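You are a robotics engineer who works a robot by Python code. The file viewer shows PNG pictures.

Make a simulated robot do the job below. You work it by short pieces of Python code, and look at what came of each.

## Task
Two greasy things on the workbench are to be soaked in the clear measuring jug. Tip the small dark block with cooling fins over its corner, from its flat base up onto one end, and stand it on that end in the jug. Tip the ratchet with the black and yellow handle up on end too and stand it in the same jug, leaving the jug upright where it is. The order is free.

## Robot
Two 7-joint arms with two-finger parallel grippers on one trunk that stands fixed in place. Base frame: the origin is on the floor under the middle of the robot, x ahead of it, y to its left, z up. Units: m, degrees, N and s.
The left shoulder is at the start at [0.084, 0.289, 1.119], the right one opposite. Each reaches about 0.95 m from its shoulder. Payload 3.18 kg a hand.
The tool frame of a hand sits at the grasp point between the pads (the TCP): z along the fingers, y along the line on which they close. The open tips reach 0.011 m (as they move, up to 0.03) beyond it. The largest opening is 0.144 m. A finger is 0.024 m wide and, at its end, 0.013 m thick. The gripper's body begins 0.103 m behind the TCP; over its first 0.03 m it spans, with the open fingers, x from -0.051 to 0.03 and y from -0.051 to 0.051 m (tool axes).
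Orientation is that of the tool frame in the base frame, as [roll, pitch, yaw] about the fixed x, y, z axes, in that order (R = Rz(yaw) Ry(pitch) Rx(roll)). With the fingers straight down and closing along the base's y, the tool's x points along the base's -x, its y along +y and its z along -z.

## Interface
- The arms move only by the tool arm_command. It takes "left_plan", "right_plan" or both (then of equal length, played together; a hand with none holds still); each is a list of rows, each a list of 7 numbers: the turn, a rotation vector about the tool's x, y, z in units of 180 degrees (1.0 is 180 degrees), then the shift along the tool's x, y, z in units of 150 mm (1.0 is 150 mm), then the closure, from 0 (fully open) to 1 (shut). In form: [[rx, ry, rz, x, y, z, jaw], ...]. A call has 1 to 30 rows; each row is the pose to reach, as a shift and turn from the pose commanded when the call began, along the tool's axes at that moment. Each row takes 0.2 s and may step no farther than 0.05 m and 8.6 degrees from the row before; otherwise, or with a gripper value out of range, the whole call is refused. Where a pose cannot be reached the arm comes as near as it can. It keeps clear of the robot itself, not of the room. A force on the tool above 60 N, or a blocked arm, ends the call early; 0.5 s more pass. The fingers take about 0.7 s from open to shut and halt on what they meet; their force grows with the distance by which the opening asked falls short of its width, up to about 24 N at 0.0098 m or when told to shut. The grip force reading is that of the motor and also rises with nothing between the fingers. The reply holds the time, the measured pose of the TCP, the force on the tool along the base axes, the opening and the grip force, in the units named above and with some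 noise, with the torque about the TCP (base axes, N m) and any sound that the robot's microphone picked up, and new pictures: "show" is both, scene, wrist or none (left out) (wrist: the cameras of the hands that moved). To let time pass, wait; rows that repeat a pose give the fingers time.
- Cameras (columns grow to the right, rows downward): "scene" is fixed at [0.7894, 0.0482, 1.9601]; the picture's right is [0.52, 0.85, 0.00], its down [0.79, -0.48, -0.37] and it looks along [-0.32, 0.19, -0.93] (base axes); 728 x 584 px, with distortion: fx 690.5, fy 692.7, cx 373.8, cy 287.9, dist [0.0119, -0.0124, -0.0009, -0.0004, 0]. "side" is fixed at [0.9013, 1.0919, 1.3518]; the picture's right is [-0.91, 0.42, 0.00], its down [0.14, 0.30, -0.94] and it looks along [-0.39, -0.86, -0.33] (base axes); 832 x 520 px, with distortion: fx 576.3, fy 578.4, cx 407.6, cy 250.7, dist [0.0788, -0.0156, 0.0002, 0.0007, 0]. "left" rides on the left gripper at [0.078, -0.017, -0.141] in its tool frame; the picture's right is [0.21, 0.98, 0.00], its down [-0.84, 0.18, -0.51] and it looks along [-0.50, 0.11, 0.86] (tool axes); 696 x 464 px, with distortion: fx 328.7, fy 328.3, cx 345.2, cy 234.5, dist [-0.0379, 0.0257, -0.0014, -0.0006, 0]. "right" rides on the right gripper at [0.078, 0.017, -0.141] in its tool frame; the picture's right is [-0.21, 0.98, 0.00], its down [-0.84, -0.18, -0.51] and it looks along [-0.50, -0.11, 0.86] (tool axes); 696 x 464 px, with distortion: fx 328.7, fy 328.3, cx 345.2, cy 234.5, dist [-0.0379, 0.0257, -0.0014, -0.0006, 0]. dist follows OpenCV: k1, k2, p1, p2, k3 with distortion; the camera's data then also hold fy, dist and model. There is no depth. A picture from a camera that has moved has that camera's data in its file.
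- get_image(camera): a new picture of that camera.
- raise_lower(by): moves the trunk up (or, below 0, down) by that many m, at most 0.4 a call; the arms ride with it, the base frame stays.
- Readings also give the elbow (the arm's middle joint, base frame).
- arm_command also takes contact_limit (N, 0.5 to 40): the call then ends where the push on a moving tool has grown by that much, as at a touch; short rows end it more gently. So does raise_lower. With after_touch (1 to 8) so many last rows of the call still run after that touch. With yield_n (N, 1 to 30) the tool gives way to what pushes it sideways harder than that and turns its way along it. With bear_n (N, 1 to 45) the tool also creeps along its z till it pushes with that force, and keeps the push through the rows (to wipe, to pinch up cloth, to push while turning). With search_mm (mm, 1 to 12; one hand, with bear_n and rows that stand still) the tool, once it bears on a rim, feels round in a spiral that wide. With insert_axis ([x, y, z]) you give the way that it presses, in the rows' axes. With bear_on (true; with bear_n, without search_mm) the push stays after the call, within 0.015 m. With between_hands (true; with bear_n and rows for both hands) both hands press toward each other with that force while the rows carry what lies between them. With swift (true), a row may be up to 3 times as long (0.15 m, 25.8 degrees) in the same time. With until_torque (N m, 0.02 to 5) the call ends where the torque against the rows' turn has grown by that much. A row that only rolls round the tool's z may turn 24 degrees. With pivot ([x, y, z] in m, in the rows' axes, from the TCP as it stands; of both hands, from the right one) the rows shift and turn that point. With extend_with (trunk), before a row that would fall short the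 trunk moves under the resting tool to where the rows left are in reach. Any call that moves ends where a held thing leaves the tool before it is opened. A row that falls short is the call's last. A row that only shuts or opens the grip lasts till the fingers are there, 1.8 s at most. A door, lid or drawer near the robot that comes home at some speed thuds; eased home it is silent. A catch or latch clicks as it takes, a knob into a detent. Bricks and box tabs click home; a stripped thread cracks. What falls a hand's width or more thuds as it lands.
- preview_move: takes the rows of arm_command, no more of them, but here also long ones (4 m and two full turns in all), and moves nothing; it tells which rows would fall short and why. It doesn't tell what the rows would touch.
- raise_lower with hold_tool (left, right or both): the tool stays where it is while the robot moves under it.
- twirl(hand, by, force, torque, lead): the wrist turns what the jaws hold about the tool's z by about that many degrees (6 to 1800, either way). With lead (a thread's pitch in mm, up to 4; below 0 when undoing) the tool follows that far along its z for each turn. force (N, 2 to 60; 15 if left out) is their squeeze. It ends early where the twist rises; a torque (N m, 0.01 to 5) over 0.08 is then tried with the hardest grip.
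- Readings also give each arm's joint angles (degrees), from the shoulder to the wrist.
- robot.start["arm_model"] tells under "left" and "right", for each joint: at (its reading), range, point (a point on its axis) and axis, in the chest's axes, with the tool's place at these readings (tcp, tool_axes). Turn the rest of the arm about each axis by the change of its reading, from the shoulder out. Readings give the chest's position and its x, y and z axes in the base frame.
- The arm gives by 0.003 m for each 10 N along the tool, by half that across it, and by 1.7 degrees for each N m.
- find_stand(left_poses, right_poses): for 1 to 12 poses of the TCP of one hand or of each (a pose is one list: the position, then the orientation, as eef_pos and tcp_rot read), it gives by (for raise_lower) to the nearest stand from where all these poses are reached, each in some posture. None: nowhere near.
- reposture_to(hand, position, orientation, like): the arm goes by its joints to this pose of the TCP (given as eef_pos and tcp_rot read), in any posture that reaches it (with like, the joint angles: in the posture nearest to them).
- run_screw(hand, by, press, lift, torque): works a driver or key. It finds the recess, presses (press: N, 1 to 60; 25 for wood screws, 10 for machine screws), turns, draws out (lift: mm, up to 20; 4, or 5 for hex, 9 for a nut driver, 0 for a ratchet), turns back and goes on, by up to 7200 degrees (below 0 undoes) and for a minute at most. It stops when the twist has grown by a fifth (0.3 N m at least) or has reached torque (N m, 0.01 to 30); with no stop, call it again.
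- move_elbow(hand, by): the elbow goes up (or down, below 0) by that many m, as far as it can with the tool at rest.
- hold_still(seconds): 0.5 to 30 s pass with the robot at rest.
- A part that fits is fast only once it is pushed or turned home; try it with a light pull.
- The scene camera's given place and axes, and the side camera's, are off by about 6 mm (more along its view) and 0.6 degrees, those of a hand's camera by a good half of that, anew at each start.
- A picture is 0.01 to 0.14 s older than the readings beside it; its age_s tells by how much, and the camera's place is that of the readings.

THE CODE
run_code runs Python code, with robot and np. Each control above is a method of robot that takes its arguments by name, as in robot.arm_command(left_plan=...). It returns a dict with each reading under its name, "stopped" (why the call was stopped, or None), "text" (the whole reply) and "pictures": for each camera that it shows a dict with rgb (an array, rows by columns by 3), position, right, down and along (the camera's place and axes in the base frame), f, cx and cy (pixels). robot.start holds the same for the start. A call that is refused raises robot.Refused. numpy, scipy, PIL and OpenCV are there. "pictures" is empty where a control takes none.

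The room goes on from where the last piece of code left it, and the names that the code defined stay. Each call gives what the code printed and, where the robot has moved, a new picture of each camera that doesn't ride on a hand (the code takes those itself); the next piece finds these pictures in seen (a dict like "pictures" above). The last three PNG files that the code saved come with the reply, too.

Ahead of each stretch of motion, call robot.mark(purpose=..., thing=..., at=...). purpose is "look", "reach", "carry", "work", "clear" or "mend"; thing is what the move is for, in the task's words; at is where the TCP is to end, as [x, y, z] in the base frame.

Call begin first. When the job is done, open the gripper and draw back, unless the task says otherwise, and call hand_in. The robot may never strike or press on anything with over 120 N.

Request:
begin()

```text
The code runs in /workdir/runs/start0.
time: 0.0
left_eef_pos: [0.409, 0.4402, 1.3223]
left_tcp_rot: [180.0, 0.0, -179.9]
left_wrist_force: [0.6, 0.5, 0.0]
left_wrist_torque: [-0.01, 0.04, -0.03]
left_gripper_width: 0.1441
left_finger_force: 0.0
left_joint angles: [11.0, 146.7, 19.3, 79.7, -89.5, 143.5, 134.2]
left_elbow: [0.1044, 0.4807, 1.4309]
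right_eef_pos: [0.3416, 0.0013, 1.3455]
right_tcp_rot: [-180.0, -0.1, 180.0]
right_wrist_force: [-0.2, 0.1, 0.5]
right_wrist_torque: [0.0, 0.02, 0.02]
right_gripper_width: 0.1439
right_finger_force: 0.2
right_joint angles: [161.1, 4.5, -90.3, 68.1, -91.6, 148.6, -164.2]
right_elbow: [0.2593, -0.2875, 1.4428]
trunk travel left (down, up): [-0.202, 0.167]
chest position: [0.0642, -0.0005, 1.1225]
chest axes: [[0.9865, 0.0004, -0.1639], [-0.0004, 1.0, 0.0], [0.1639, 0.0001, 0.9865]]
at 0 s; pictures: scene, side
```

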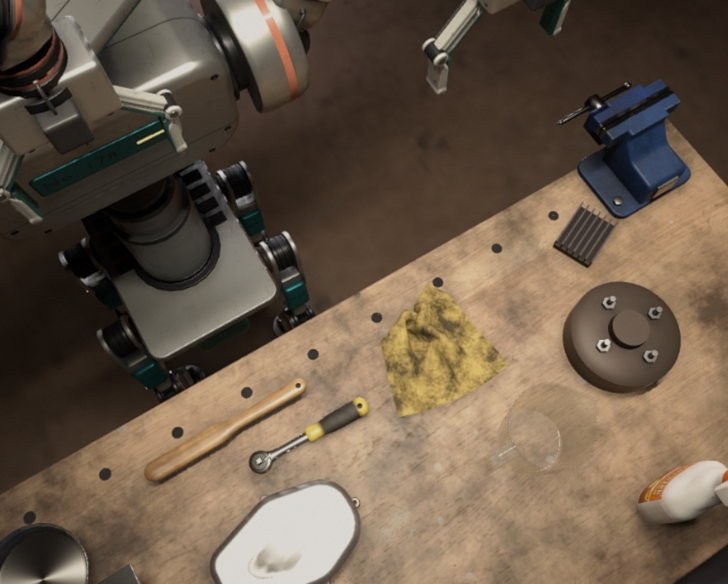

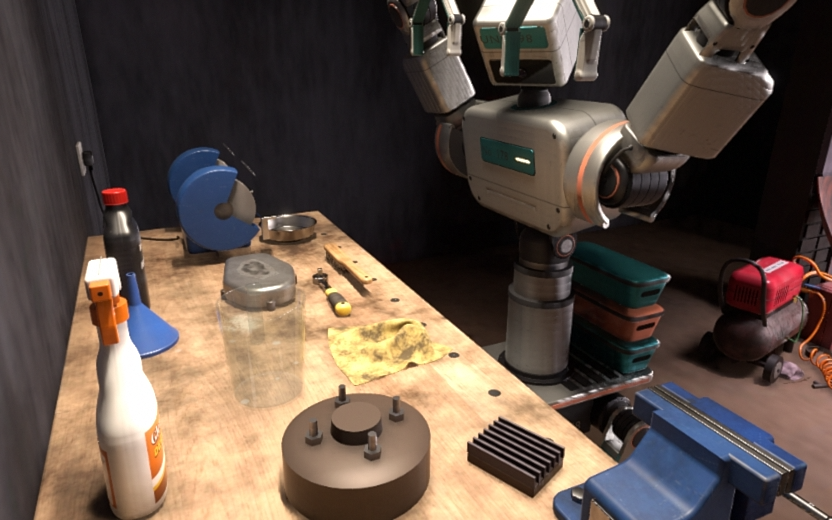

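```python
from PIL import Image
import cv2, json
print(robot.start.keys())
print(robot.start['text'])
for k,v in robot.start['arm_model'].items(): print(k, v)
P={}
for c in ['scene','side','left','right']:
    r=robot.get_image(camera=c)
    p=r['pictures'][c]; P[c]=p
    print(c,{k:v for k,v in p.items() if k!='rgb'})
    Image.fromarray(p['rgb']).save(f'{c}0.png')
P0=dict(P)
```

```text
dict_keys(['stopped', 'text', 'time', 'left_eef_pos', 'left_tcp_rot', 'left_wrist_force', 'left_wrist_torque', 'left_gripper_width', 'left_finger_force', 'left_joint angles', 'left_elbow', 'right_eef_pos', 'right_tcp_rot', 'right_wrist_force', 'right_wrist_torque', 'right_gripper_width', 'right_finger_force', 'right_joint angles', 'right_elbow', 'trunk travel left (down, up)', 'chest position', 'chest axes', 'pictures', 'arm_model'])
time: 0.0
left_eef_pos: [0.409, 0.4402, 1.3223]
left_tcp_rot: [180.0, 0.0, -179.9]
left_wrist_force: [0.6, 0.5, 0.0]
left_wrist_torque: [-0.01, 0.04, -0.03]
left_gripper_width: 0.1441
left_finger_force: 0.0
left_joint angles: [11.0, 146.7, 19.3, 79.7, -89.5, 143.5, 134.2]
left_elbow: [0.1044, 0.4807, 1.4309]
right_eef_pos: [0.3416, 0.0013, 1.3455]
right_tcp_rot: [-180.0, -0.1, 180.0]
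right_wrist_force: [-0.2, 0.1, 0.5]
right_wrist_torque: [0.0, 0.02, 0.02]
right_gripper_width: 0.1439
right_finger_force: 0.2
right_joint angles: [161.1, 4.5, -90.3, 68.1, -91.6, 148.6, -164.2]
right_elbow: [0.2593, -0.2875, 1.4428]
trunk travel left (down, up): [-0.202, 0.167]
chest position: [0.0642, -0.0005, 1.1225]
chest axes: [[0.9865, 0.0004, -0.1639], [-0.0004, 1.0, 0.0], [0.1639, 0.0001, 0.9865]]
left {'at': [11.05, 146.67, 19.26, 79.74, -89.54, 143.49, 134.19], 'range': [[-66.0, 170.0], [-23.0, 147.0], [-147.0, 147.0], [2.0, 144.0], [-164.0, 164.0], [-164.0, 164.0], [-172.0, 172.0]], 'point': [[0.02, 0.2156, 0.0], [0.02, 0.2886, 0.0], [0.0025, 0.3486, 0.0896], [-0.0104, 0.48, 0.3097], [0.071, 0.4798, 0.3866], [0.265, 0.4402, 0.5007], [0.274, 0.4401, 0.4464]], 'axis': [[0.0, -1.0, 0.0], [0.9815, 0.0, 0.1916], [0.1601, -0.5494, -0.8201], [0.4231, 0.7888, -0.4459], [-0.849, 0.1733, -0.4992], [-0.6957, 0.6029, 0.3906], [-0.1645, 0.0008, 0.9864]], 'slides': [False, False, False, False, False, False, False], 'tcp': [0.3063, 0.44, 0.2531], 'tool_axes': [[-0.9864, -0.0017, -0.1645], [-0.0016, 1.0, -0.001], [0.1645, -0.0008, -0.9864]]}
right {'at': [161.14, 4.51, -90.29, 68.06, -91.6, 148.63, -164.2], 'range': [[-66.0, 170.0], [-23.0, 147.0], [-147.0, 147.0], [2.0, 144.0], [-164.0, 164.0], [-164.0, 164.0], [-172.0, 172.0]], 'point': [[0.02, -0.2156, 0.0], [0.02, -0.2886, 0.0], [0.0552, -0.2972, 0.103], [0.1383, -0.2861, 0.3457], [0.1632, -0.2037, 0.4173], [0.1971, 0.0008, 0.5133], [0.2061, 0.0008, 0.4591]], 'axis': [[0.0, -1.0, 0.0], [0.9463, 0.0, -0.3232], [0.3222, -0.0787, 0.9434], [-0.9462, 0.0051, 0.3236], [0.1485, 0.8953, 0.4201], [-0.1517, 0.8333, -0.5316], [0.1626, 0.0003, -0.9867]], 'slides': [False, False, False, False, False, False, False], 'tcp': [0.2379, 0.0009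, 0.2657], 'tool_axes': [[-0.9867, -0.0004, -0.1626], [-0.0005, 1.0, 0.0003], [0.1626, 0.0003, -0.9867]]}
scene {'position': array([0.7894, 0.0482, 1.9601]), 'right': array([0.5197, 0.8543, 0.    ]), 'down': array([ 0.7936, -0.4828, -0.3703]), 'along': array([-0.3164,  0.1925, -0.9289]), 'f': 690.5, 'cx': 373.8, 'cy': 287.9, 'fy': 692.7, 'dist': array([ 0.0119, -0.0124, -0.0009, -0.0004,  0.    ]), 'model': 'radial', 'age_s': 0.089}
side {'position': array([0.9013, 1.0919, 1.3518]), 'right': array([-0.9088,  0.4171,  0.    ]), 'down': array([ 0.1378,  0.3003, -0.9438]), 'along': array([-0.3937, -0.8578, -0.3304]), 'f': 576.3, 'cx': 407.6, 'cy': 250.7, 'fy': 578.4, 'dist': array([ 0.0788, -0.0156,  0.0002,  0.0007,  0.    ]), 'model': 'radial', 'age_s': 0.092}
left {'position': array([0.3278, 0.4238, 1.4637]), 'right': array([-2.102e-01,  9.776e-01, -3.000e-04]), 'down': array([0.842 , 0.1812, 0.508 ]), 'along': array([ 0.4968,  0.1066, -0.8613]), 'f': 328.7, 'cx': 345.2, 'cy': 234.5, 'fy': 328.3, 'dist': array([-0.0379,  0.0257, -0.0014, -0.0006,  0.    ]), 'model': 'radial', 'age_s': 0.087}
right {'position': array([0.2639, 0.0179, 1.4862]), 'right': array([0.2078, 0.9782, 0.0027]), 'down': array([ 0.843 , -0.1805,  0.5068]), 'along': array([ 0.4962, -0.1031, -0.862 ]), 'f': 328.7, 'cx': 345.2, 'cy': 234.5, 'fy': 328.3, 'dist': array([-0.0379,  0.0257, -0.0014, -0.0006,  0.    ]), 'model': 'radial', 'age_s': 0.107}
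at 0 s; pictures: side0.png, left0.png, right0.png
```

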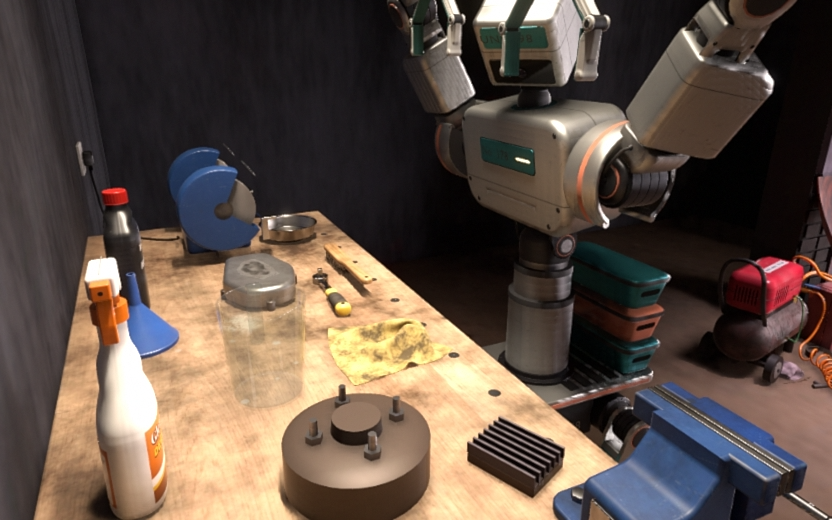

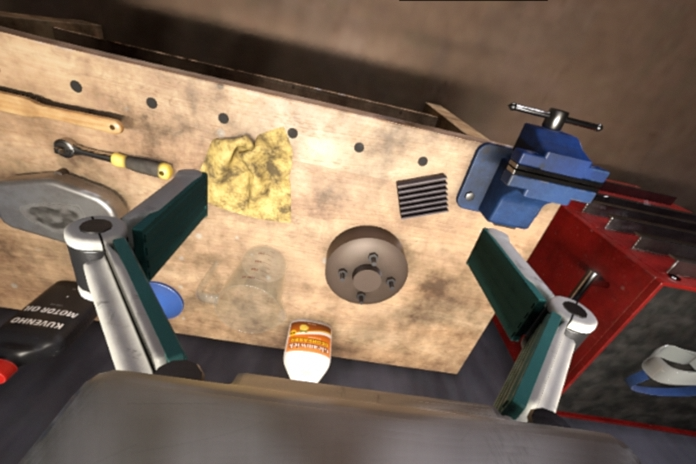

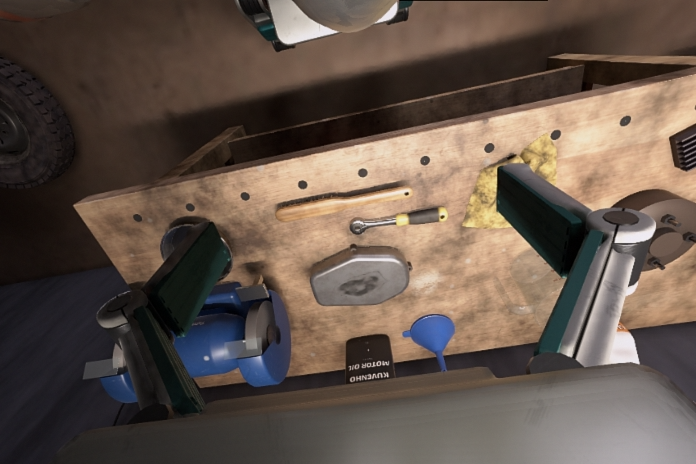

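```python
from scipy.spatial.transform import Rotation as Rot
from PIL import ImageDraw
def K(p): return np.array([[p['f'],0,p['cx']],[0,p['fy'],p['cy']],[0,0,1.]])
def Rc(p): return np.array([p['right'],p['down'],p['along']])
def ray(p,uv):
    n=cv2.undistortPoints(np.array([[uv]],float),K(p),np.array(p['dist']))[0,0]
    d=Rc(p).T@np.array([n[0],n[1],1]); return np.array(p['position']),d/np.linalg.norm(d)
def proj(p,X):
    X=np.atleast_2d(np.array(X,float)); Xc=(X-p['position'])@Rc(p).T
    return cv2.projectPoints(Xc,np.zeros(3),np.zeros(3),K(p),np.array(p['dist']))[0][:,0]
def onz(p,uv,z):
    o,d=ray(p,uv); return o+d*(z-o[2])/d[2]
def tri(obs):
    A=np.zeros((3,3));b=np.zeros(3);rs=[]
    for p,uv in obs:
        o,d=ray(p,uv);M=np.eye(3)-np.outer(d,d);A+=M;b+=M@o;rs.append((o,M))
    X=np.linalg.solve(A,b)
    return X,[round(float(np.linalg.norm(M@(X-o))),4) for o,M in rs]
def crop(p,box,s,name,pts=None,gamma=1.0,lines=None,step=10):
    rgb=p['rgb']
    if gamma!=1: rgb=(255*(rgb/255.)**gamma).astype(np.uint8)
    im=Image.fromarray(rgb).crop(box).resize(((box[2]-box[0])*s,(box[3]-box[1])*s),Image.BICUBIC)
    d=ImageDraw.Draw(im)
    f=lambda u,v:((u+.5-box[0])*s,(v+.5-box[1])*s)
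    for u in range((box[0]//step+1)*step,box[2],step):
        x=f(u,0)[0]; d.line([x,0,x,6],fill=(0,255,0)); d.text((x-8,7),str(u),fill=(0,255,0))
    for v in range((box[1]//step+1)*step,box[3],step):
        y=f(0,v)[1]; d.line([0,y,6,y],fill=(0,255,0)); d.text((8,y-5),str(v),fill=(0,255,0))
    if pts is not None:
        for u,v in proj(p,pts):
            x,y=f(u,v); d.ellipse([x-1.5,y-1.5,x+1.5,y+1.5],fill=(255,0,0))
    if lines is not None:
        for L in lines:
            d.line([f(u,v) for u,v in proj(p,L)],fill=(0,255,255),width=1)
    if name: im.save(name)
    return im
np.set_printoptions(precision=4,suppress=True)
crop(P['scene'],(540,190,630,280),10,'a.png',gamma=.7)
crop(P['side'],(455,405,575,505),8,'b.png',gamma=.6)
crop(P['left'],(385,150,465,230),11,'c.png',gamma=.7)
```

```text
at 0 s; pictures: a.png, b.png, c.png
```

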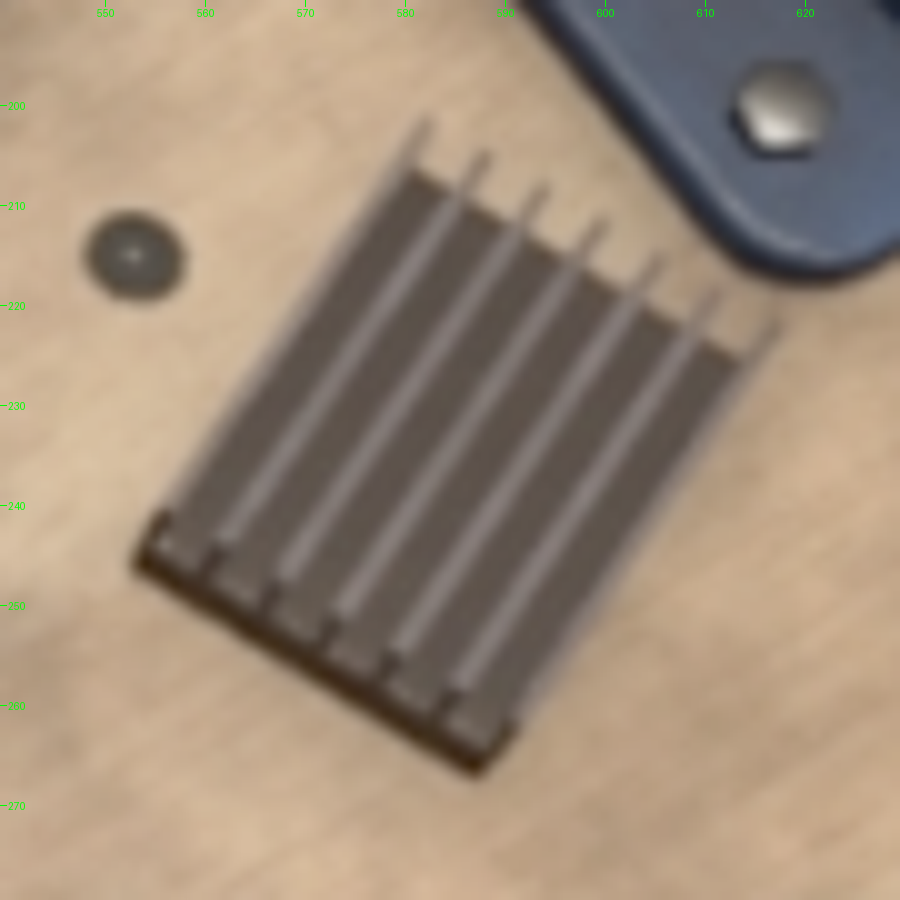

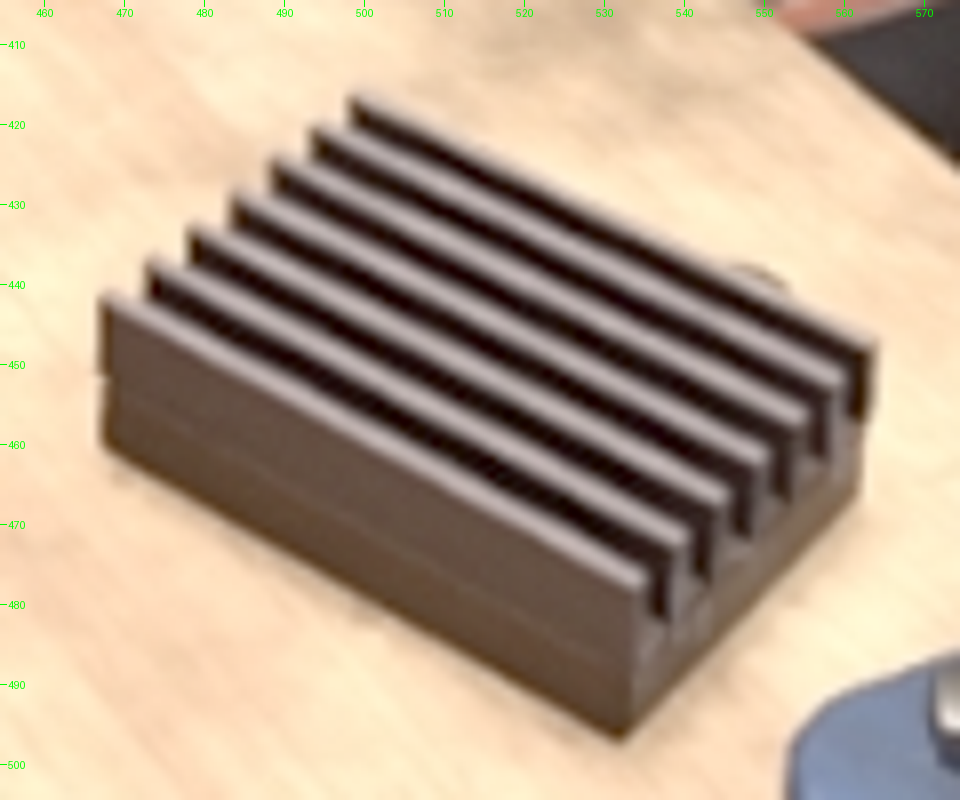

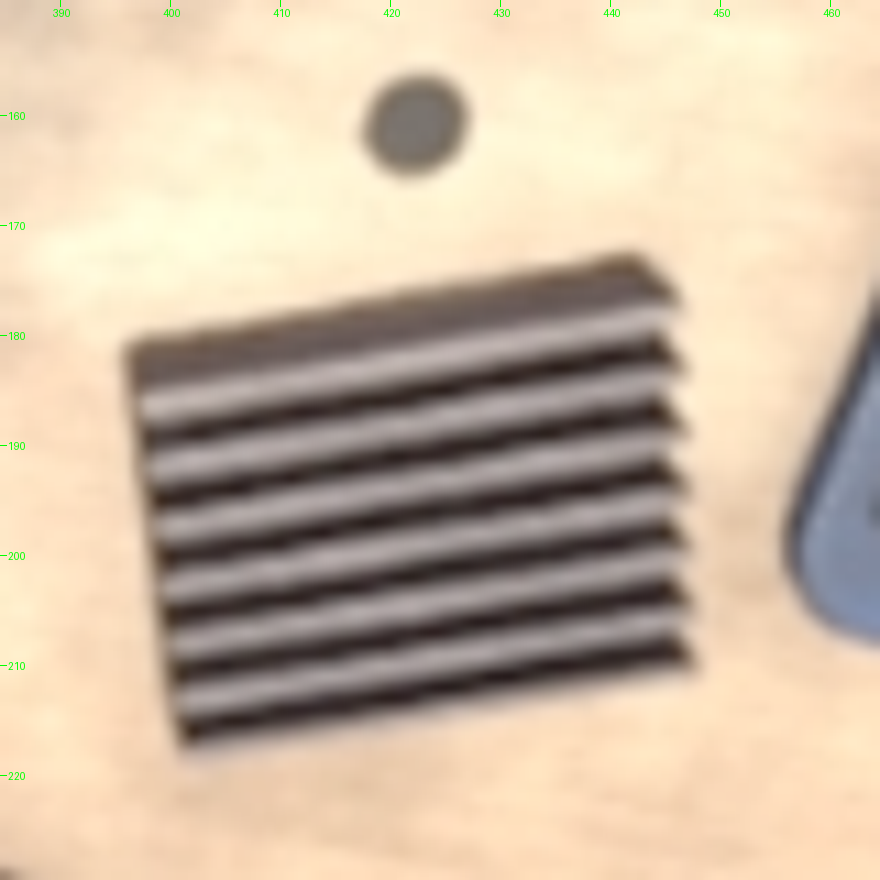

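```python
def avg(c,n=8):
    ps=[robot.get_image(camera=c)['pictures'][c] for i in range(n)]
    p=dict(ps[-1]); p['rgb']=np.mean([q['rgb'] for q in ps],0).round().astype(np.uint8)
    for k in ['position','right','down','along']: p[k]=np.mean([q[k] for q in ps],0)
    return p
for c in P: P[c]=avg(c)
P0=dict(P)
def cen(p,uv,r=9,ry=None):
    ry=ry or r
    g=p['rgb'][:,:,0].astype(float); u,v=int(round(uv[0])),int(round(uv[1]))
    w=g[v-ry:v+ry+1,u-r:u+r+1]; lo=np.percentile(w,3); hi=np.median(np.r_[w[0],w[-1],w[:,0],w[:,-1]])
    m=np.clip(((lo+.7*(hi-lo))-w)/(.4*(hi-lo)),0,1)
    yy,xx=np.mgrid[v-ry:v+ry+1,u-r:u+r+1]
    return (round(float((m*xx).sum()/m.sum()),2),round(float((m*yy).sum()/m.sum()),2))
H={'scene':{0:(553,215),1:(496.5,248),2:(437.5,282),3:(376,317),4:(313,354),5:(246.5,392.5),6:(177.5,432.5),7:(105,474)},
'side':{1:(494.5,392.5),2:(454,355),4:(394,299.5)},
'left':{0:(422.5,161),1:(358.5,147),2:(292.5,133),3:(223.5,118),4:(151.5,103),5:(76,86.5)},
'right':{1:(625,121),2:(555.5,134.5),3:(489,148),4:(425,160.5),5:(362.5,173),6:(303,184.5),7:(245,196)}}
HH={c:{k:cen(P[c],uv,8,5 if c=='side' else 8) for k,uv in H[c].items()} for c in H}
print(HH)
for k in range(8):
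    print(k,tri([(P[c],HH[c][k]) for c in HH if k in HH[c]]))
crop(P['scene'],(475,365,615,495),7,'a.png')
crop(P['side'],(200,265,325,420),6,'b.png')
crop(P['left'],(185,230,305,350),8,'c.png')
```

```text
{'scene': {0: (552.98, 215.22), 1: (496.38, 247.9), 2: (437.42, 281.9), 3: (376.3, 317.28), 4: (312.69, 353.97), 5: (246.29, 392.17), 6: (177.08, 432.2), 7: (104.72, 473.79)}, 'side': {1: (494.11, 392.51), 2: (453.37, 354.65), 4: (394.48, 299.67)}, 'left': {0: (422.34, 160.92), 1: (358.69, 147.02), 2: (292.21, 132.72), 3: (223.14, 117.92), 4: (151.28, 102.62), 5: (75.71, 85.99)}, 'right': {1: (624.99, 120.5), 2: (555.32, 134.38), 3: (488.91, 147.58), 4: (424.66, 160.12), 5: (362.32, 172.4), 6: (302.15, 184.33), 7: (244.76, 195.91)}}
0 (array([0.4759, 0.5949, 0.9079]), [0.0024, 0.0024])
1 (array([0.4799, 0.4839, 0.8854]), [0.0103, 0.0066, 0.0031, 0.0038])
2 (array([0.4798, 0.3645, 0.8852]), [0.0101, 0.0072, 0.002, 0.0033])
3 (array([0.4767, 0.2446, 0.8961]), [0.0036, 0.0031, 0.0044])
4 (array([0.4798, 0.1258, 0.8846]), [0.0098, 0.0076, 0.0004, 0.0027])
5 (array([0.4764, 0.0088, 0.8935]), [0.0043, 0.0043, 0.0031])
6 (array([ 0.4751, -0.1097,  0.9024]), [0.001, 0.001])
7 (array([ 0.4751, -0.2267,  0.9009]), [0.0023, 0.0023])
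at 0 s; pictures: a.png, b.png, c.png
```

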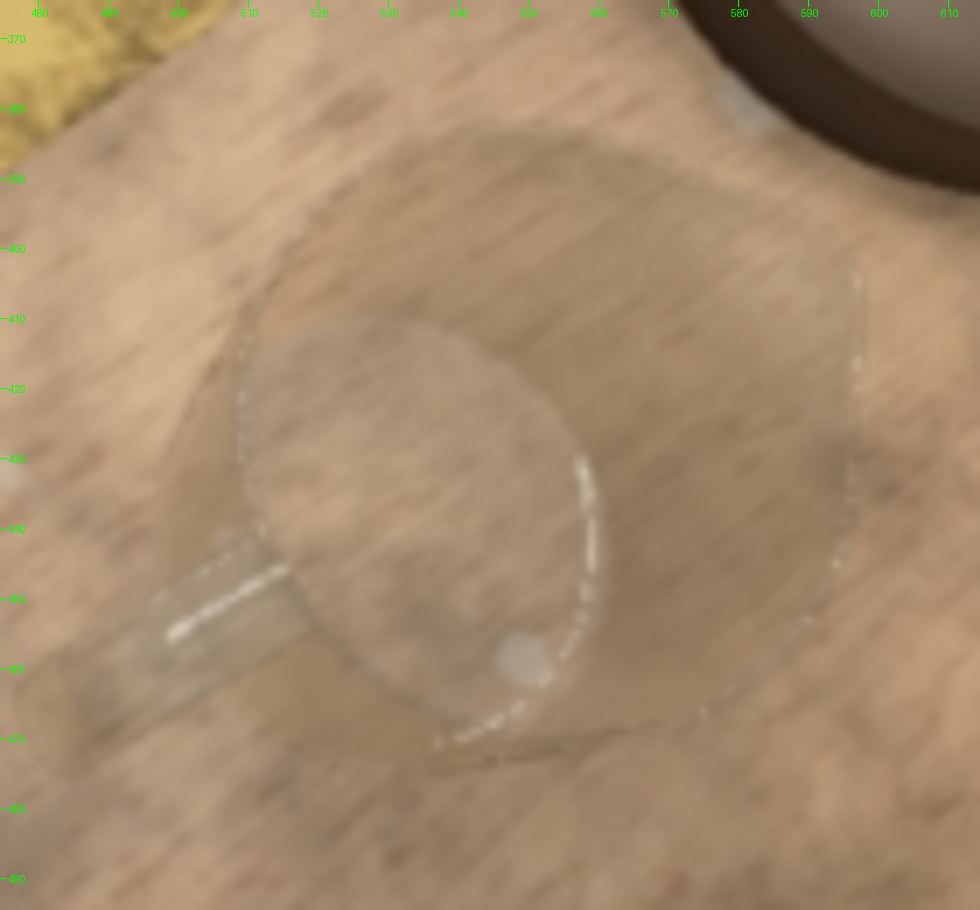

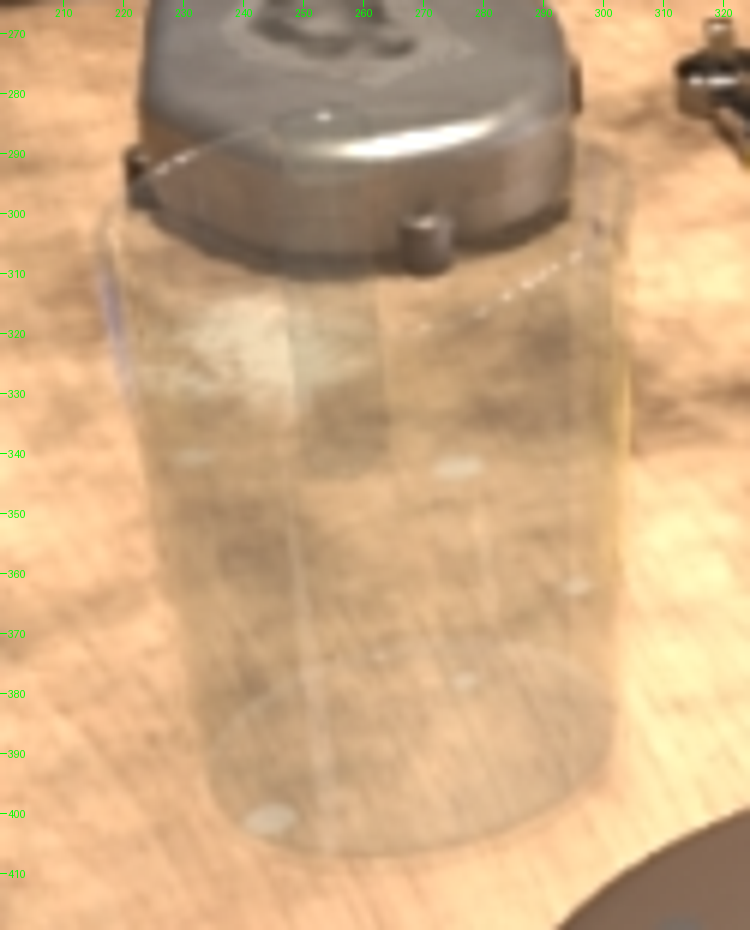

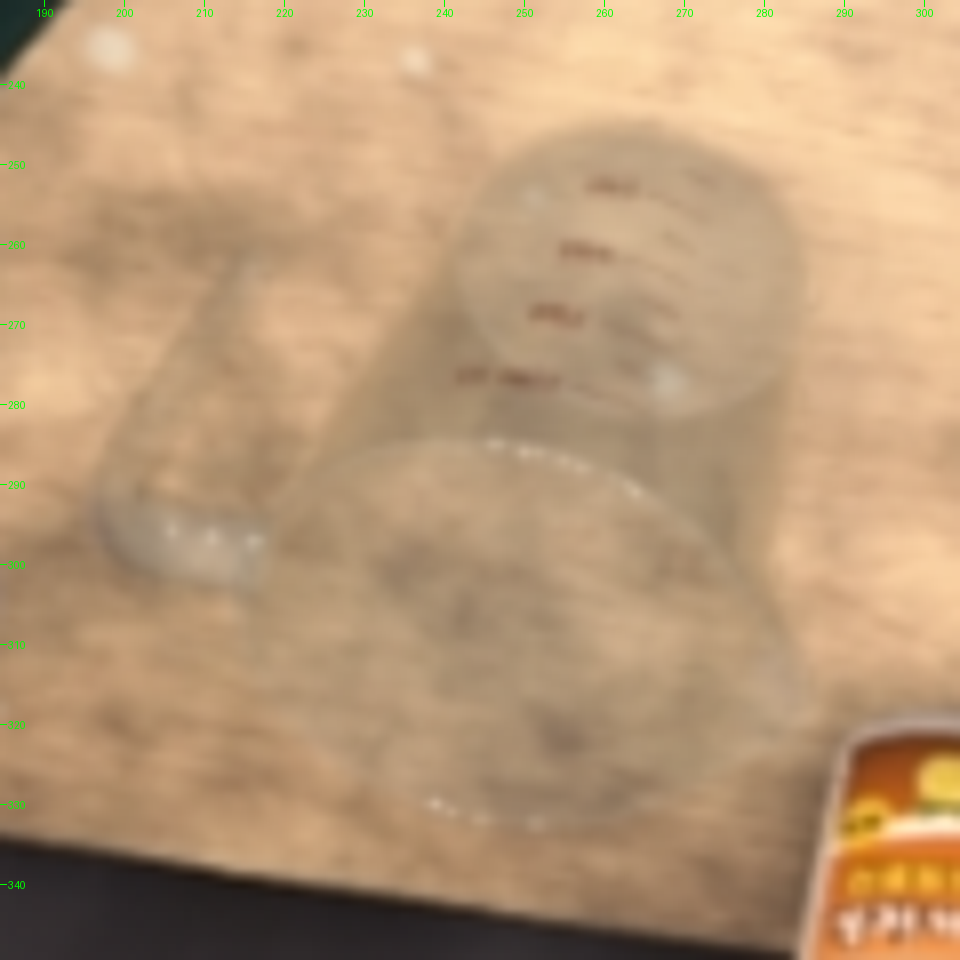

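```python
crop(P['scene'],(235,370,385,490),7,'a.png')
crop(P['side'],(300,240,400,330),9,'b.png')
a=crop(P['left'],(40,105,190,195),7,None); b=crop(P['right'],(335,180,465,255),8,None)
im=Image.new('RGB',(1050,a.height+b.height)); im.paste(a,(0,0)); im.paste(b,(0,a.height)); im.save('c.png')
```

```text
at 0 s; pictures: a.png, b.png, c.png
```

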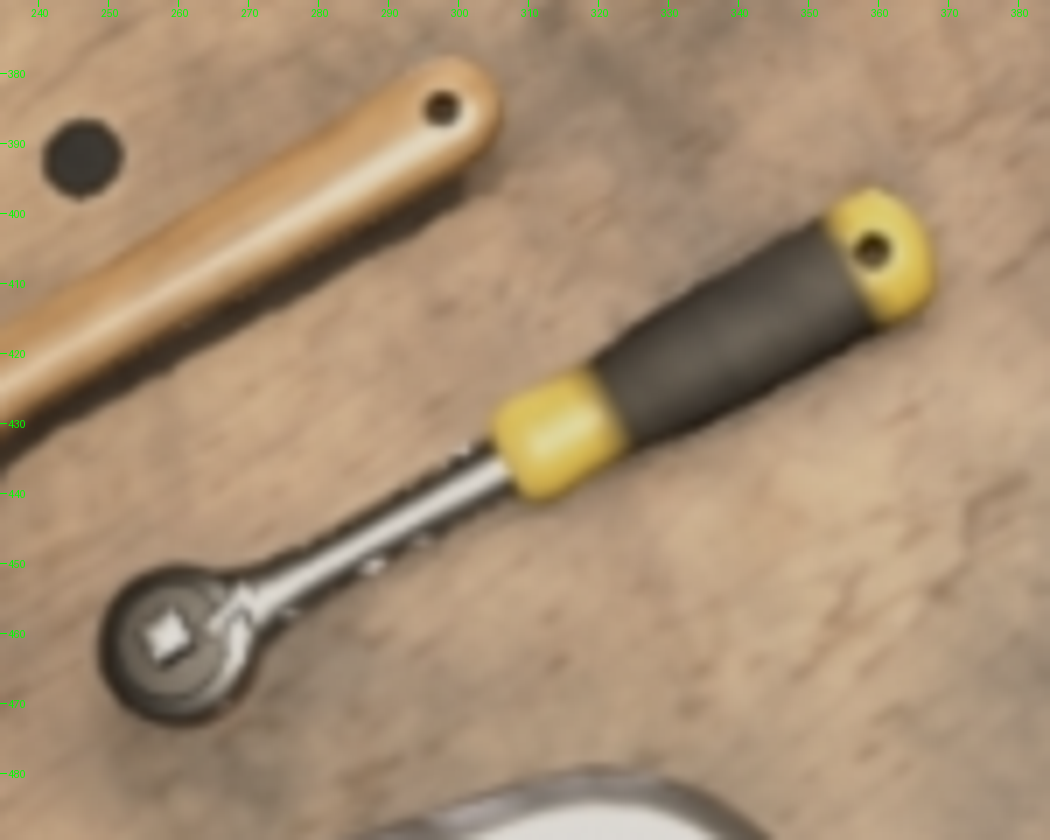

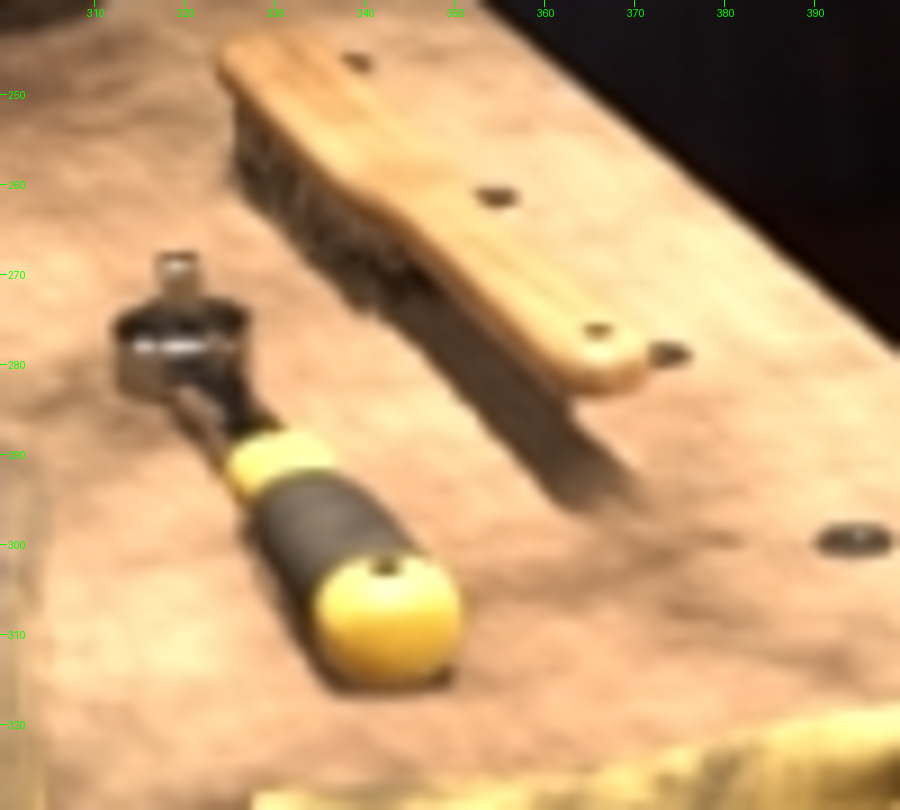

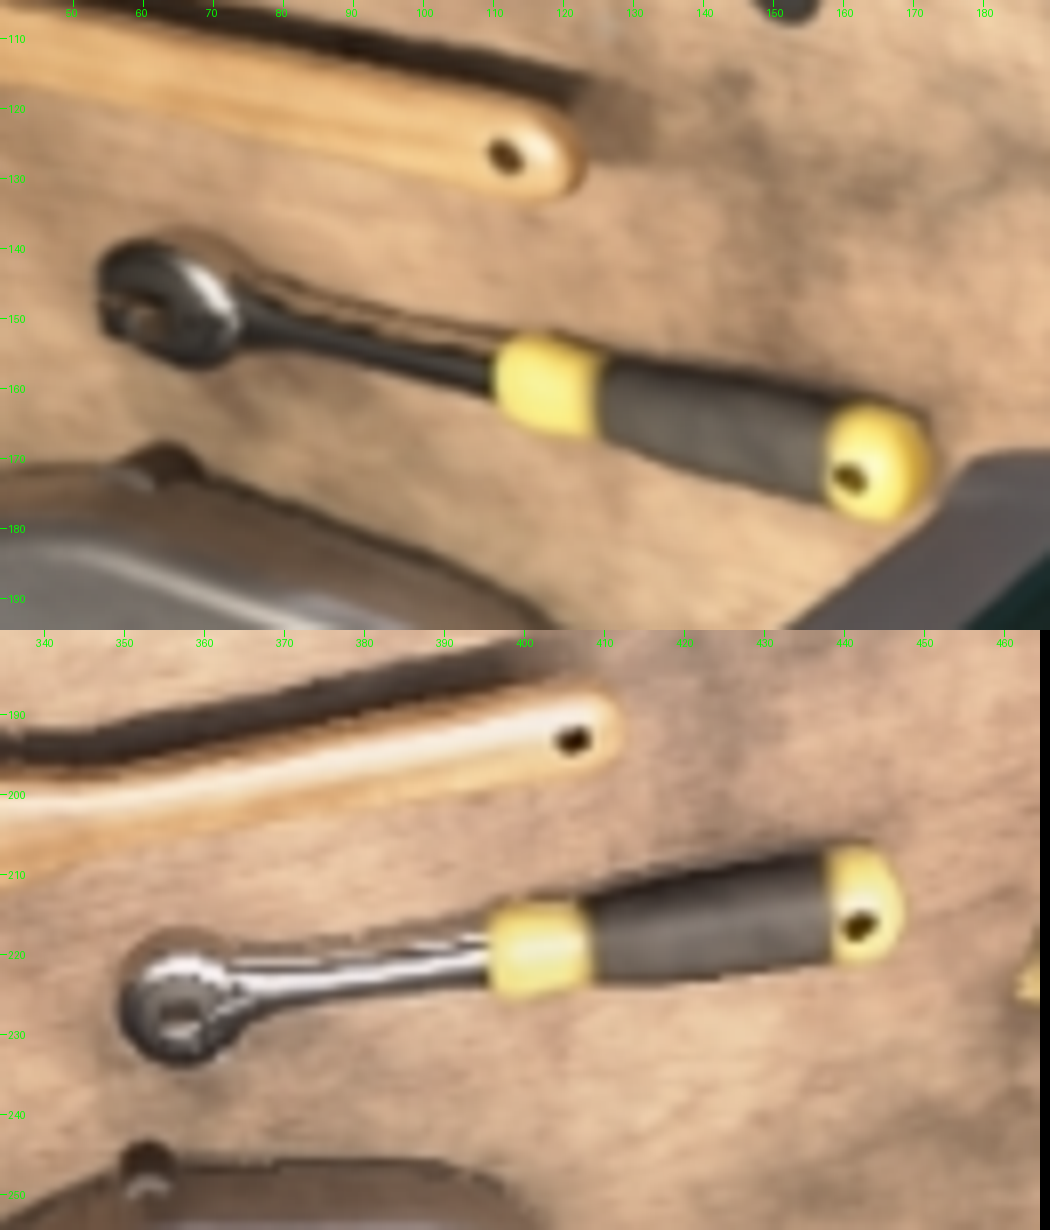

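```python
crop(P['scene'],(555,275,690,400),7,'a.png',gamma=.8)
crop(P['side'],(275,375,440,520),6,'b.png',gamma=.8)
crop(P['left'],(320,215,420,315),9,'c.png',gamma=.8)
```

```text
at 0 s; pictures: a.png, b.png, c.png
```

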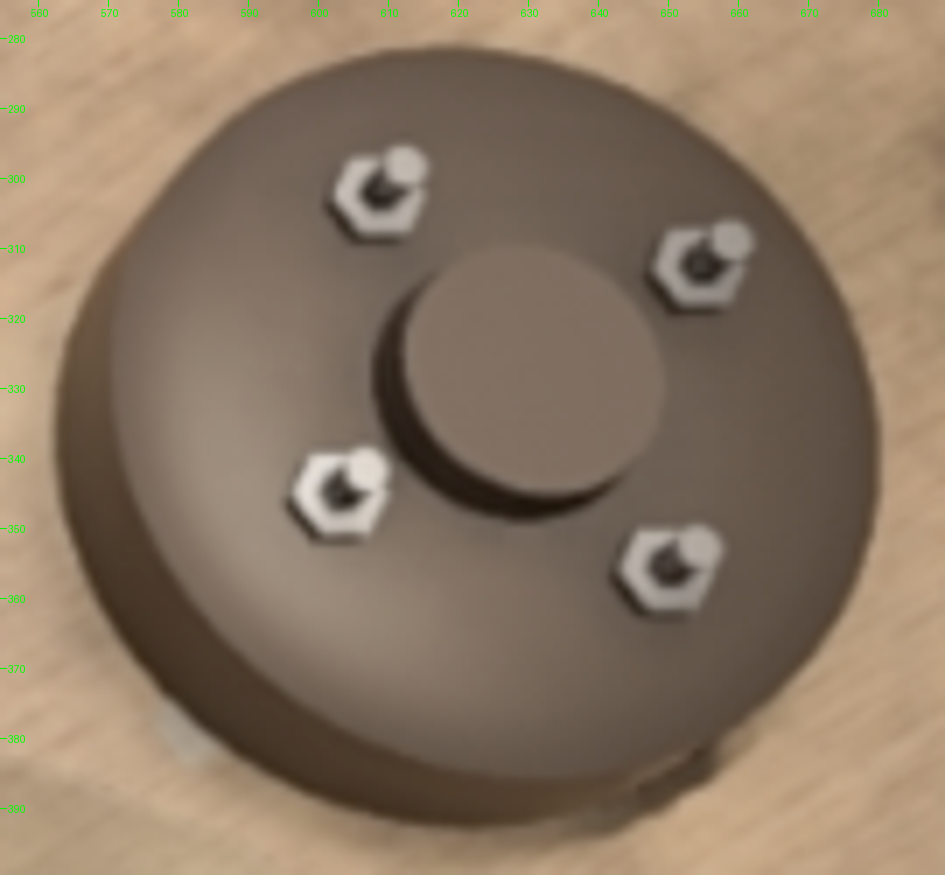

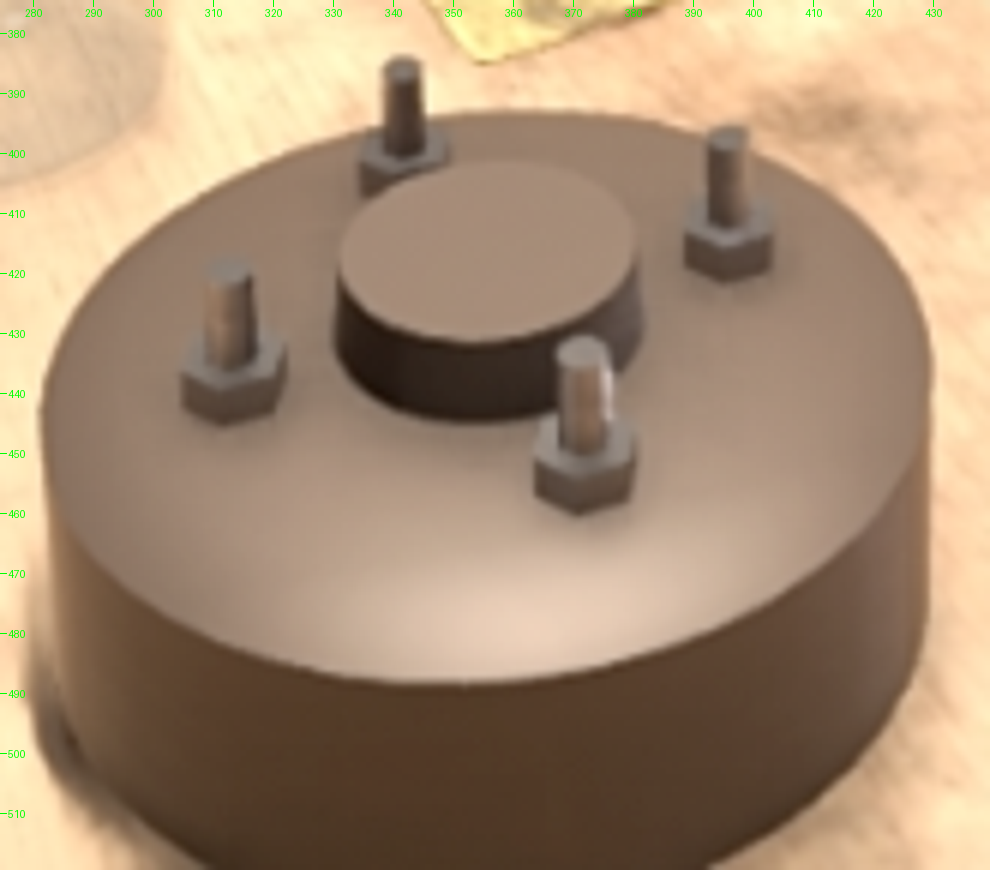

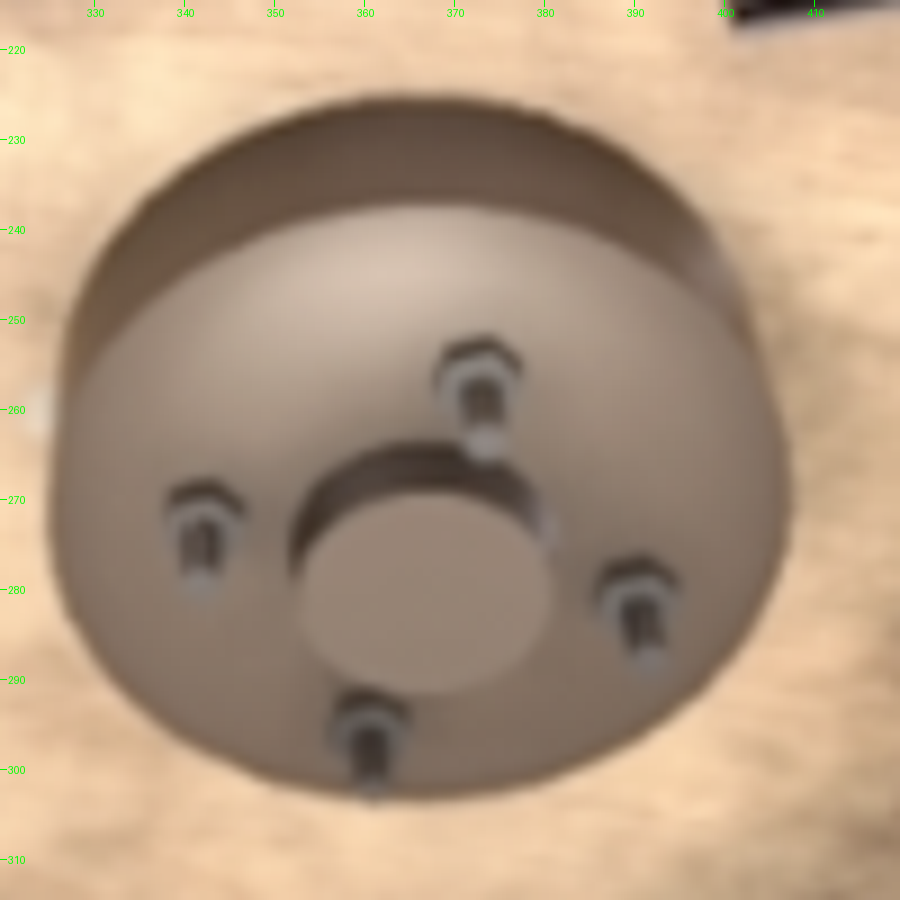

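```python
from scipy.optimize import least_squares
OBS=[]  # (picture, camera name, point name, uv)
for c in HH:
    for k,uv in HH[c].items(): OBS.append((P0[c],c,f'h{k}',uv))
def add(name,**kw):
    for c,uv in kw.items(): OBS.append((P0[c],c,name,uv))
add('h6',side=(354.4,261.4))
add('brush',scene=(297.6,385.0),side=(365.9,276.2),left=(111.6,126.9),right=(406.1,193.2))
add('rhole',scene=(359.1,405.2),side=(342.4,302.4),left=(160.8,172.8),right=(441.8,216.4))
add('rsq',scene=(258.4,460.6),side=(319.2,268.2))
add('s1',scene=(612.4,298.1),side=(395.9,397.2),left=(373.4,263.9))
add('s2',scene=(659.0,308.8),side=(371.1,433.0),left=(391.9,288.1))
add('s3',scene=(654.4,352.6),side=(312.7,419.5))
add('s4',scene=(606.8,341.4),side=(341.4,386.0),left=(341.6,279.7))
add('hub',scene=(630.8,327.1),side=(355.9,416.3),left=(366.8,280.3))
add('bA',scene=(582.3,201.3),side=(563.5,447.3),left=(446.6,177.8))  # top, near robot, +y
add('bB',scene=(617.7,221.5),side=(534.6,477.2),left=(448.2,211.3))  # top, far, +y
add('bC',scene=(590.8,261.3),side=(467.5,441.0),left=(400.9,218.4))  # top, far, -y
add('bD',scene=(556.0,240.4),side=(498.6,415.8),left=(397.0,185.5))  # top, near, -y
add('gD',scene=(552.6,246.2),left=(395.6,180.8))
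add('gC',scene=(587.4,267.4),side=(467.0,460.2))
def corr(p,x):
    q=dict(p); R=Rc(p); R2=Rot.from_rotvec(x[3:]).as_matrix()@R
    q['position']=np.array(p['position'])+R.T@x[:3]; q['right'],q['down'],q['along']=R2; return q
cams=['scene','side','left','right']
def BA(extra=None):
    names=sorted({o[2] for o in OBS})
    X0=np.array([tri([(o[0],o[3]) for o in OBS if o[2]==n])[0] for n in names])
    def res(x):
        C={c:x[6*i:6*i+6] for i,c in enumerate(cams)}; zt=x[24]; X=dict(zip(names,x[25:].reshape(-1,3)))
        r=[]
        for p,c,n,uv in OBS: r+=list((proj(corr(p,C[c]),X[n])[0]-uv)/0.4)
        for c in cams:
            s=1 if c in('scene','side') else .55
            r+=list(C[c][:3]/(s*np.array([.004,.004,.007])))+list(C[c][3:]/(s*np.radians(.4)))
        for n in names:
            if n[0] in 'hg' and n!='hub': r.append((X[n][2]-zt)/.0005)
        if extra: r+=extra(C,zt,X)
        return np.array(r)
    s=least_squares(res,np.r_[np.zeros(24),.89,X0.ravel()],loss='soft_l1',f_scale=2,x_scale=.01)
    x=s.x; C={c:x[6*i:6*i+6] for i,c in enumerate(cams)}; X=dict(zip(names,x[25:].reshape(-1,3)))
    cov=np.linalg.inv(s.jac.T@s.jac); 
    print('zt',x[24],'+-',cov[24,24]**.5,'rms',np.sqrt(np.mean(s.fun[:2*len(OBS)]**2))*.4, 'pt sd',np.sqrt(np.diag(cov))[25:28])
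    for c in cams: print(c,C[c][:3],np.degrees(C[c][3:]))
    for i,o in enumerate(OBS):
        if np.abs(s.fun[2*i:2*i+2]).max()>2.5: print('out',o[1:],s.fun[2*i:2*i+2]*.4)
    return C,x[24],X
C,zt,X=BA()
for n in X: print(n,X[n])
Q={c:corr(P0[c],C[c]) for c in cams}
for a,b in ['AB','BC','CD','DA']: d=X['b'+a]-X['b'+b]; print(a,b,np.linalg.norm(d),np.degrees(np.arctan2(d[1],d[0])))
```

```text
zt 0.8823275387650237 +- 0.003693407681935114 rms 0.1380699153363317 pt sd [0.0024 0.0028 0.0036]
scene [0.0009 0.0017 0.0061] [ 0.5535 -0.0904 -0.0017]
side [-0.0009  0.001   0.0052] [-0.154  -0.2223  0.0526]
left [ 0.0012  0.0011 -0.0026] [ 0.0098 -0.0211  0.065 ]
right [-0.001  -0.0006 -0.0005] [-0.0528  0.1178  0.1562]
bA [0.4946 0.6467 0.9094]
bB [0.5562 0.674  0.91  ]
bC [0.5907 0.5909 0.9089]
bD [0.5293 0.5644 0.9087]
brush [0.5233 0.0776 0.922 ]
gC [0.5912 0.5923 0.8826]
gD [0.5292 0.5659 0.8824]
h0 [0.4818 0.6022 0.8823]
h1 [0.4818 0.4828 0.8822]
h2 [0.4817 0.3631 0.8822]
h3 [0.4815 0.2435 0.8823]
h4 [0.4814 0.1239 0.8823]
h5 [0.4811 0.0044 0.8823]
h6 [ 0.4807 -0.1152  0.8823]
h7 [ 0.4807 -0.2345  0.8823]
hub [0.7165 0.5522 0.9547]
rhole [0.5953 0.1431 0.9055]
rsq [ 0.5897 -0.0262  0.9138]
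s1 [0.6667 0.552  0.9659]
s2 [0.7169 0.6016 0.9658]
s3 [0.7663 0.5516 0.9652]
s4 [0.7165 0.5019 0.9654]
A B 0.06743934197577182 -156.15641533330677
B C 0.08997209686467025 112.49547369340071
C D 0.06686077524461462 23.33473681181688
D A 0.0893629822308797 -67.14218317122129
at 0 s; pictures: none, as the robot has not moved
```

```python
def c2p(box,s,xy): return [(x/s+box[0]-.5,y/s+box[1]-.5) for x,y in xy]
rim={'scene':c2p((475,365),7,[(240,340),(235,420),(300,225),(400,145),(500,122),(260,530),(330,635),(420,700),(560,738),(705,715),(810,620),(850,520)]),
'left':c2p((185,230),8,[(495,441),(580,465),(635,490),(400,438),(300,475),(250,600),(435,805),(535,825),(320,735),(650,805)]),
'side':c2p((200,265),6,[(160,170),(182,157),(98,235),(530,285),(575,257),(425,328),(633,190)])}
base={'scene':c2p((475,365),7,[(380,315),(500,352),(570,425),(605,520),(590,630),(400,772),(300,752),(165,500)]),
'left':c2p((185,230),8,[(630,120),(520,155),(455,260),(760,175),(805,280),(670,418),(520,370)]),
'side':c2p((200,265),6,[(208,770),(260,840),(370,858),(500,835),(600,780),(618,720)])}
def circ(cx,cy,z,r,n=60): t=np.linspace(0,2*np.pi,n); return np.c_[cx+r*np.cos(t),cy+r*np.sin(t),np.full(n,z)]
def fitjug(Q,zt):
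    def res(x):
        r=[]
        for c in rim:
            for uv in rim[c]: r.append(np.linalg.norm(onz(Q[c],uv,x[2])[:2]-x[:2])-x[3])
            for uv in base[c]: r.append(np.linalg.norm(onz(Q[c],uv,zt+.002)[:2]-x[:2])-x[4])
        return r
    s=least_squares(res,[.75,.3,1.02,.055,.045],loss='soft_l1',f_scale=.001); print(s.x,np.round(s.fun*1000,1)); return s.x
J=fitjug(Q,zt)
L=[circ(*J[:4]),circ(J[0],J[1],zt+.002,J[4])]
crop(Q['scene'],(475,365,615,495),7,'a.png',lines=L)
crop(Q['side'],(200,265,325,420),6,'b.png',lines=L)
crop(Q['left'],(185,230,305,350),8,'c.png',lines=L)
b=(235,370)
for n,xy,h in [('end',(922,232),.012),('h1',(826,216),.012),('h2',(882,325),.012),('m1',(690,287),.012),('m2',(750,398),.012),('n1',(583,366),.012),('n2',(633,450),.012),('y1',(497,412),.012),('y2',(540,502),.012),('s1',(390,485),.011),('s2',(420,545),.011),('headL',(100,655),.011),('headT',(180,565),.011),('headB',(180,727),.011),('headend',(108,685),.011)]:
    print(n,onz(Q['scene'],c2p(b,7,[xy])[0],zt+h))
print('spout',onz(Q['scene'],c2p((475,365),7,[(850,235)])[0],J[2]))
print('handle',tri([(Q['scene'],c2p((475,365),7,[(90,700)])[0]),(Q['left'],c2p((185,230),8,[(95,520)])[0])]))
```

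```text
[0.7747 0.3396 1.0246 0.0589 0.0484] [ 0.2 -0.  -0.7 -0.   0.   0.2  0.  -0.5 -0.7  0.7  0.5  0.5  0.5  1.1
  0.5 -0.4 -1.8  1.   2.2  0.4 -0.6 -2.  -1.9  1.1  1.7 -2.3 -0.4  0.8
 -2.5  0.3  3.1 -1.  -0.   2.6 -1.6  0.1 -0.7  0.1  0.9  0.4  1.2 -1.4
  8.4 -0.4 -0.4 -0.7 -1.5 -1.   1.3 -0.6]
end [0.5953 0.1556 0.8943]
h1 [0.5813 0.1393 0.8943]
h2 [0.6083 0.1375 0.8943]
m1 [0.5792 0.1057 0.8943]
m2 [0.607  0.1047 0.8943]
n1 [0.582  0.0771 0.8943]
n2 [0.6034 0.0774 0.8943]
y1 [0.5809 0.0561 0.8943]
y2 [0.6026 0.0546 0.8943]
s1 [0.5823 0.0287 0.8933]
s2 [0.5969 0.028  0.8933]
headL [ 0.5815 -0.0416  0.8933]
headT [ 0.5737 -0.0181  0.8933]
headB [ 0.6036 -0.034   0.8933]
headend [ 0.5879 -0.043   0.8933]
spout [0.7762 0.4124 1.0246]
handle (array([0.7725, 0.2412, 1.0088]), [0.002, 0.002])
at 0 s; pictures: a.png, b.png, c.png
```

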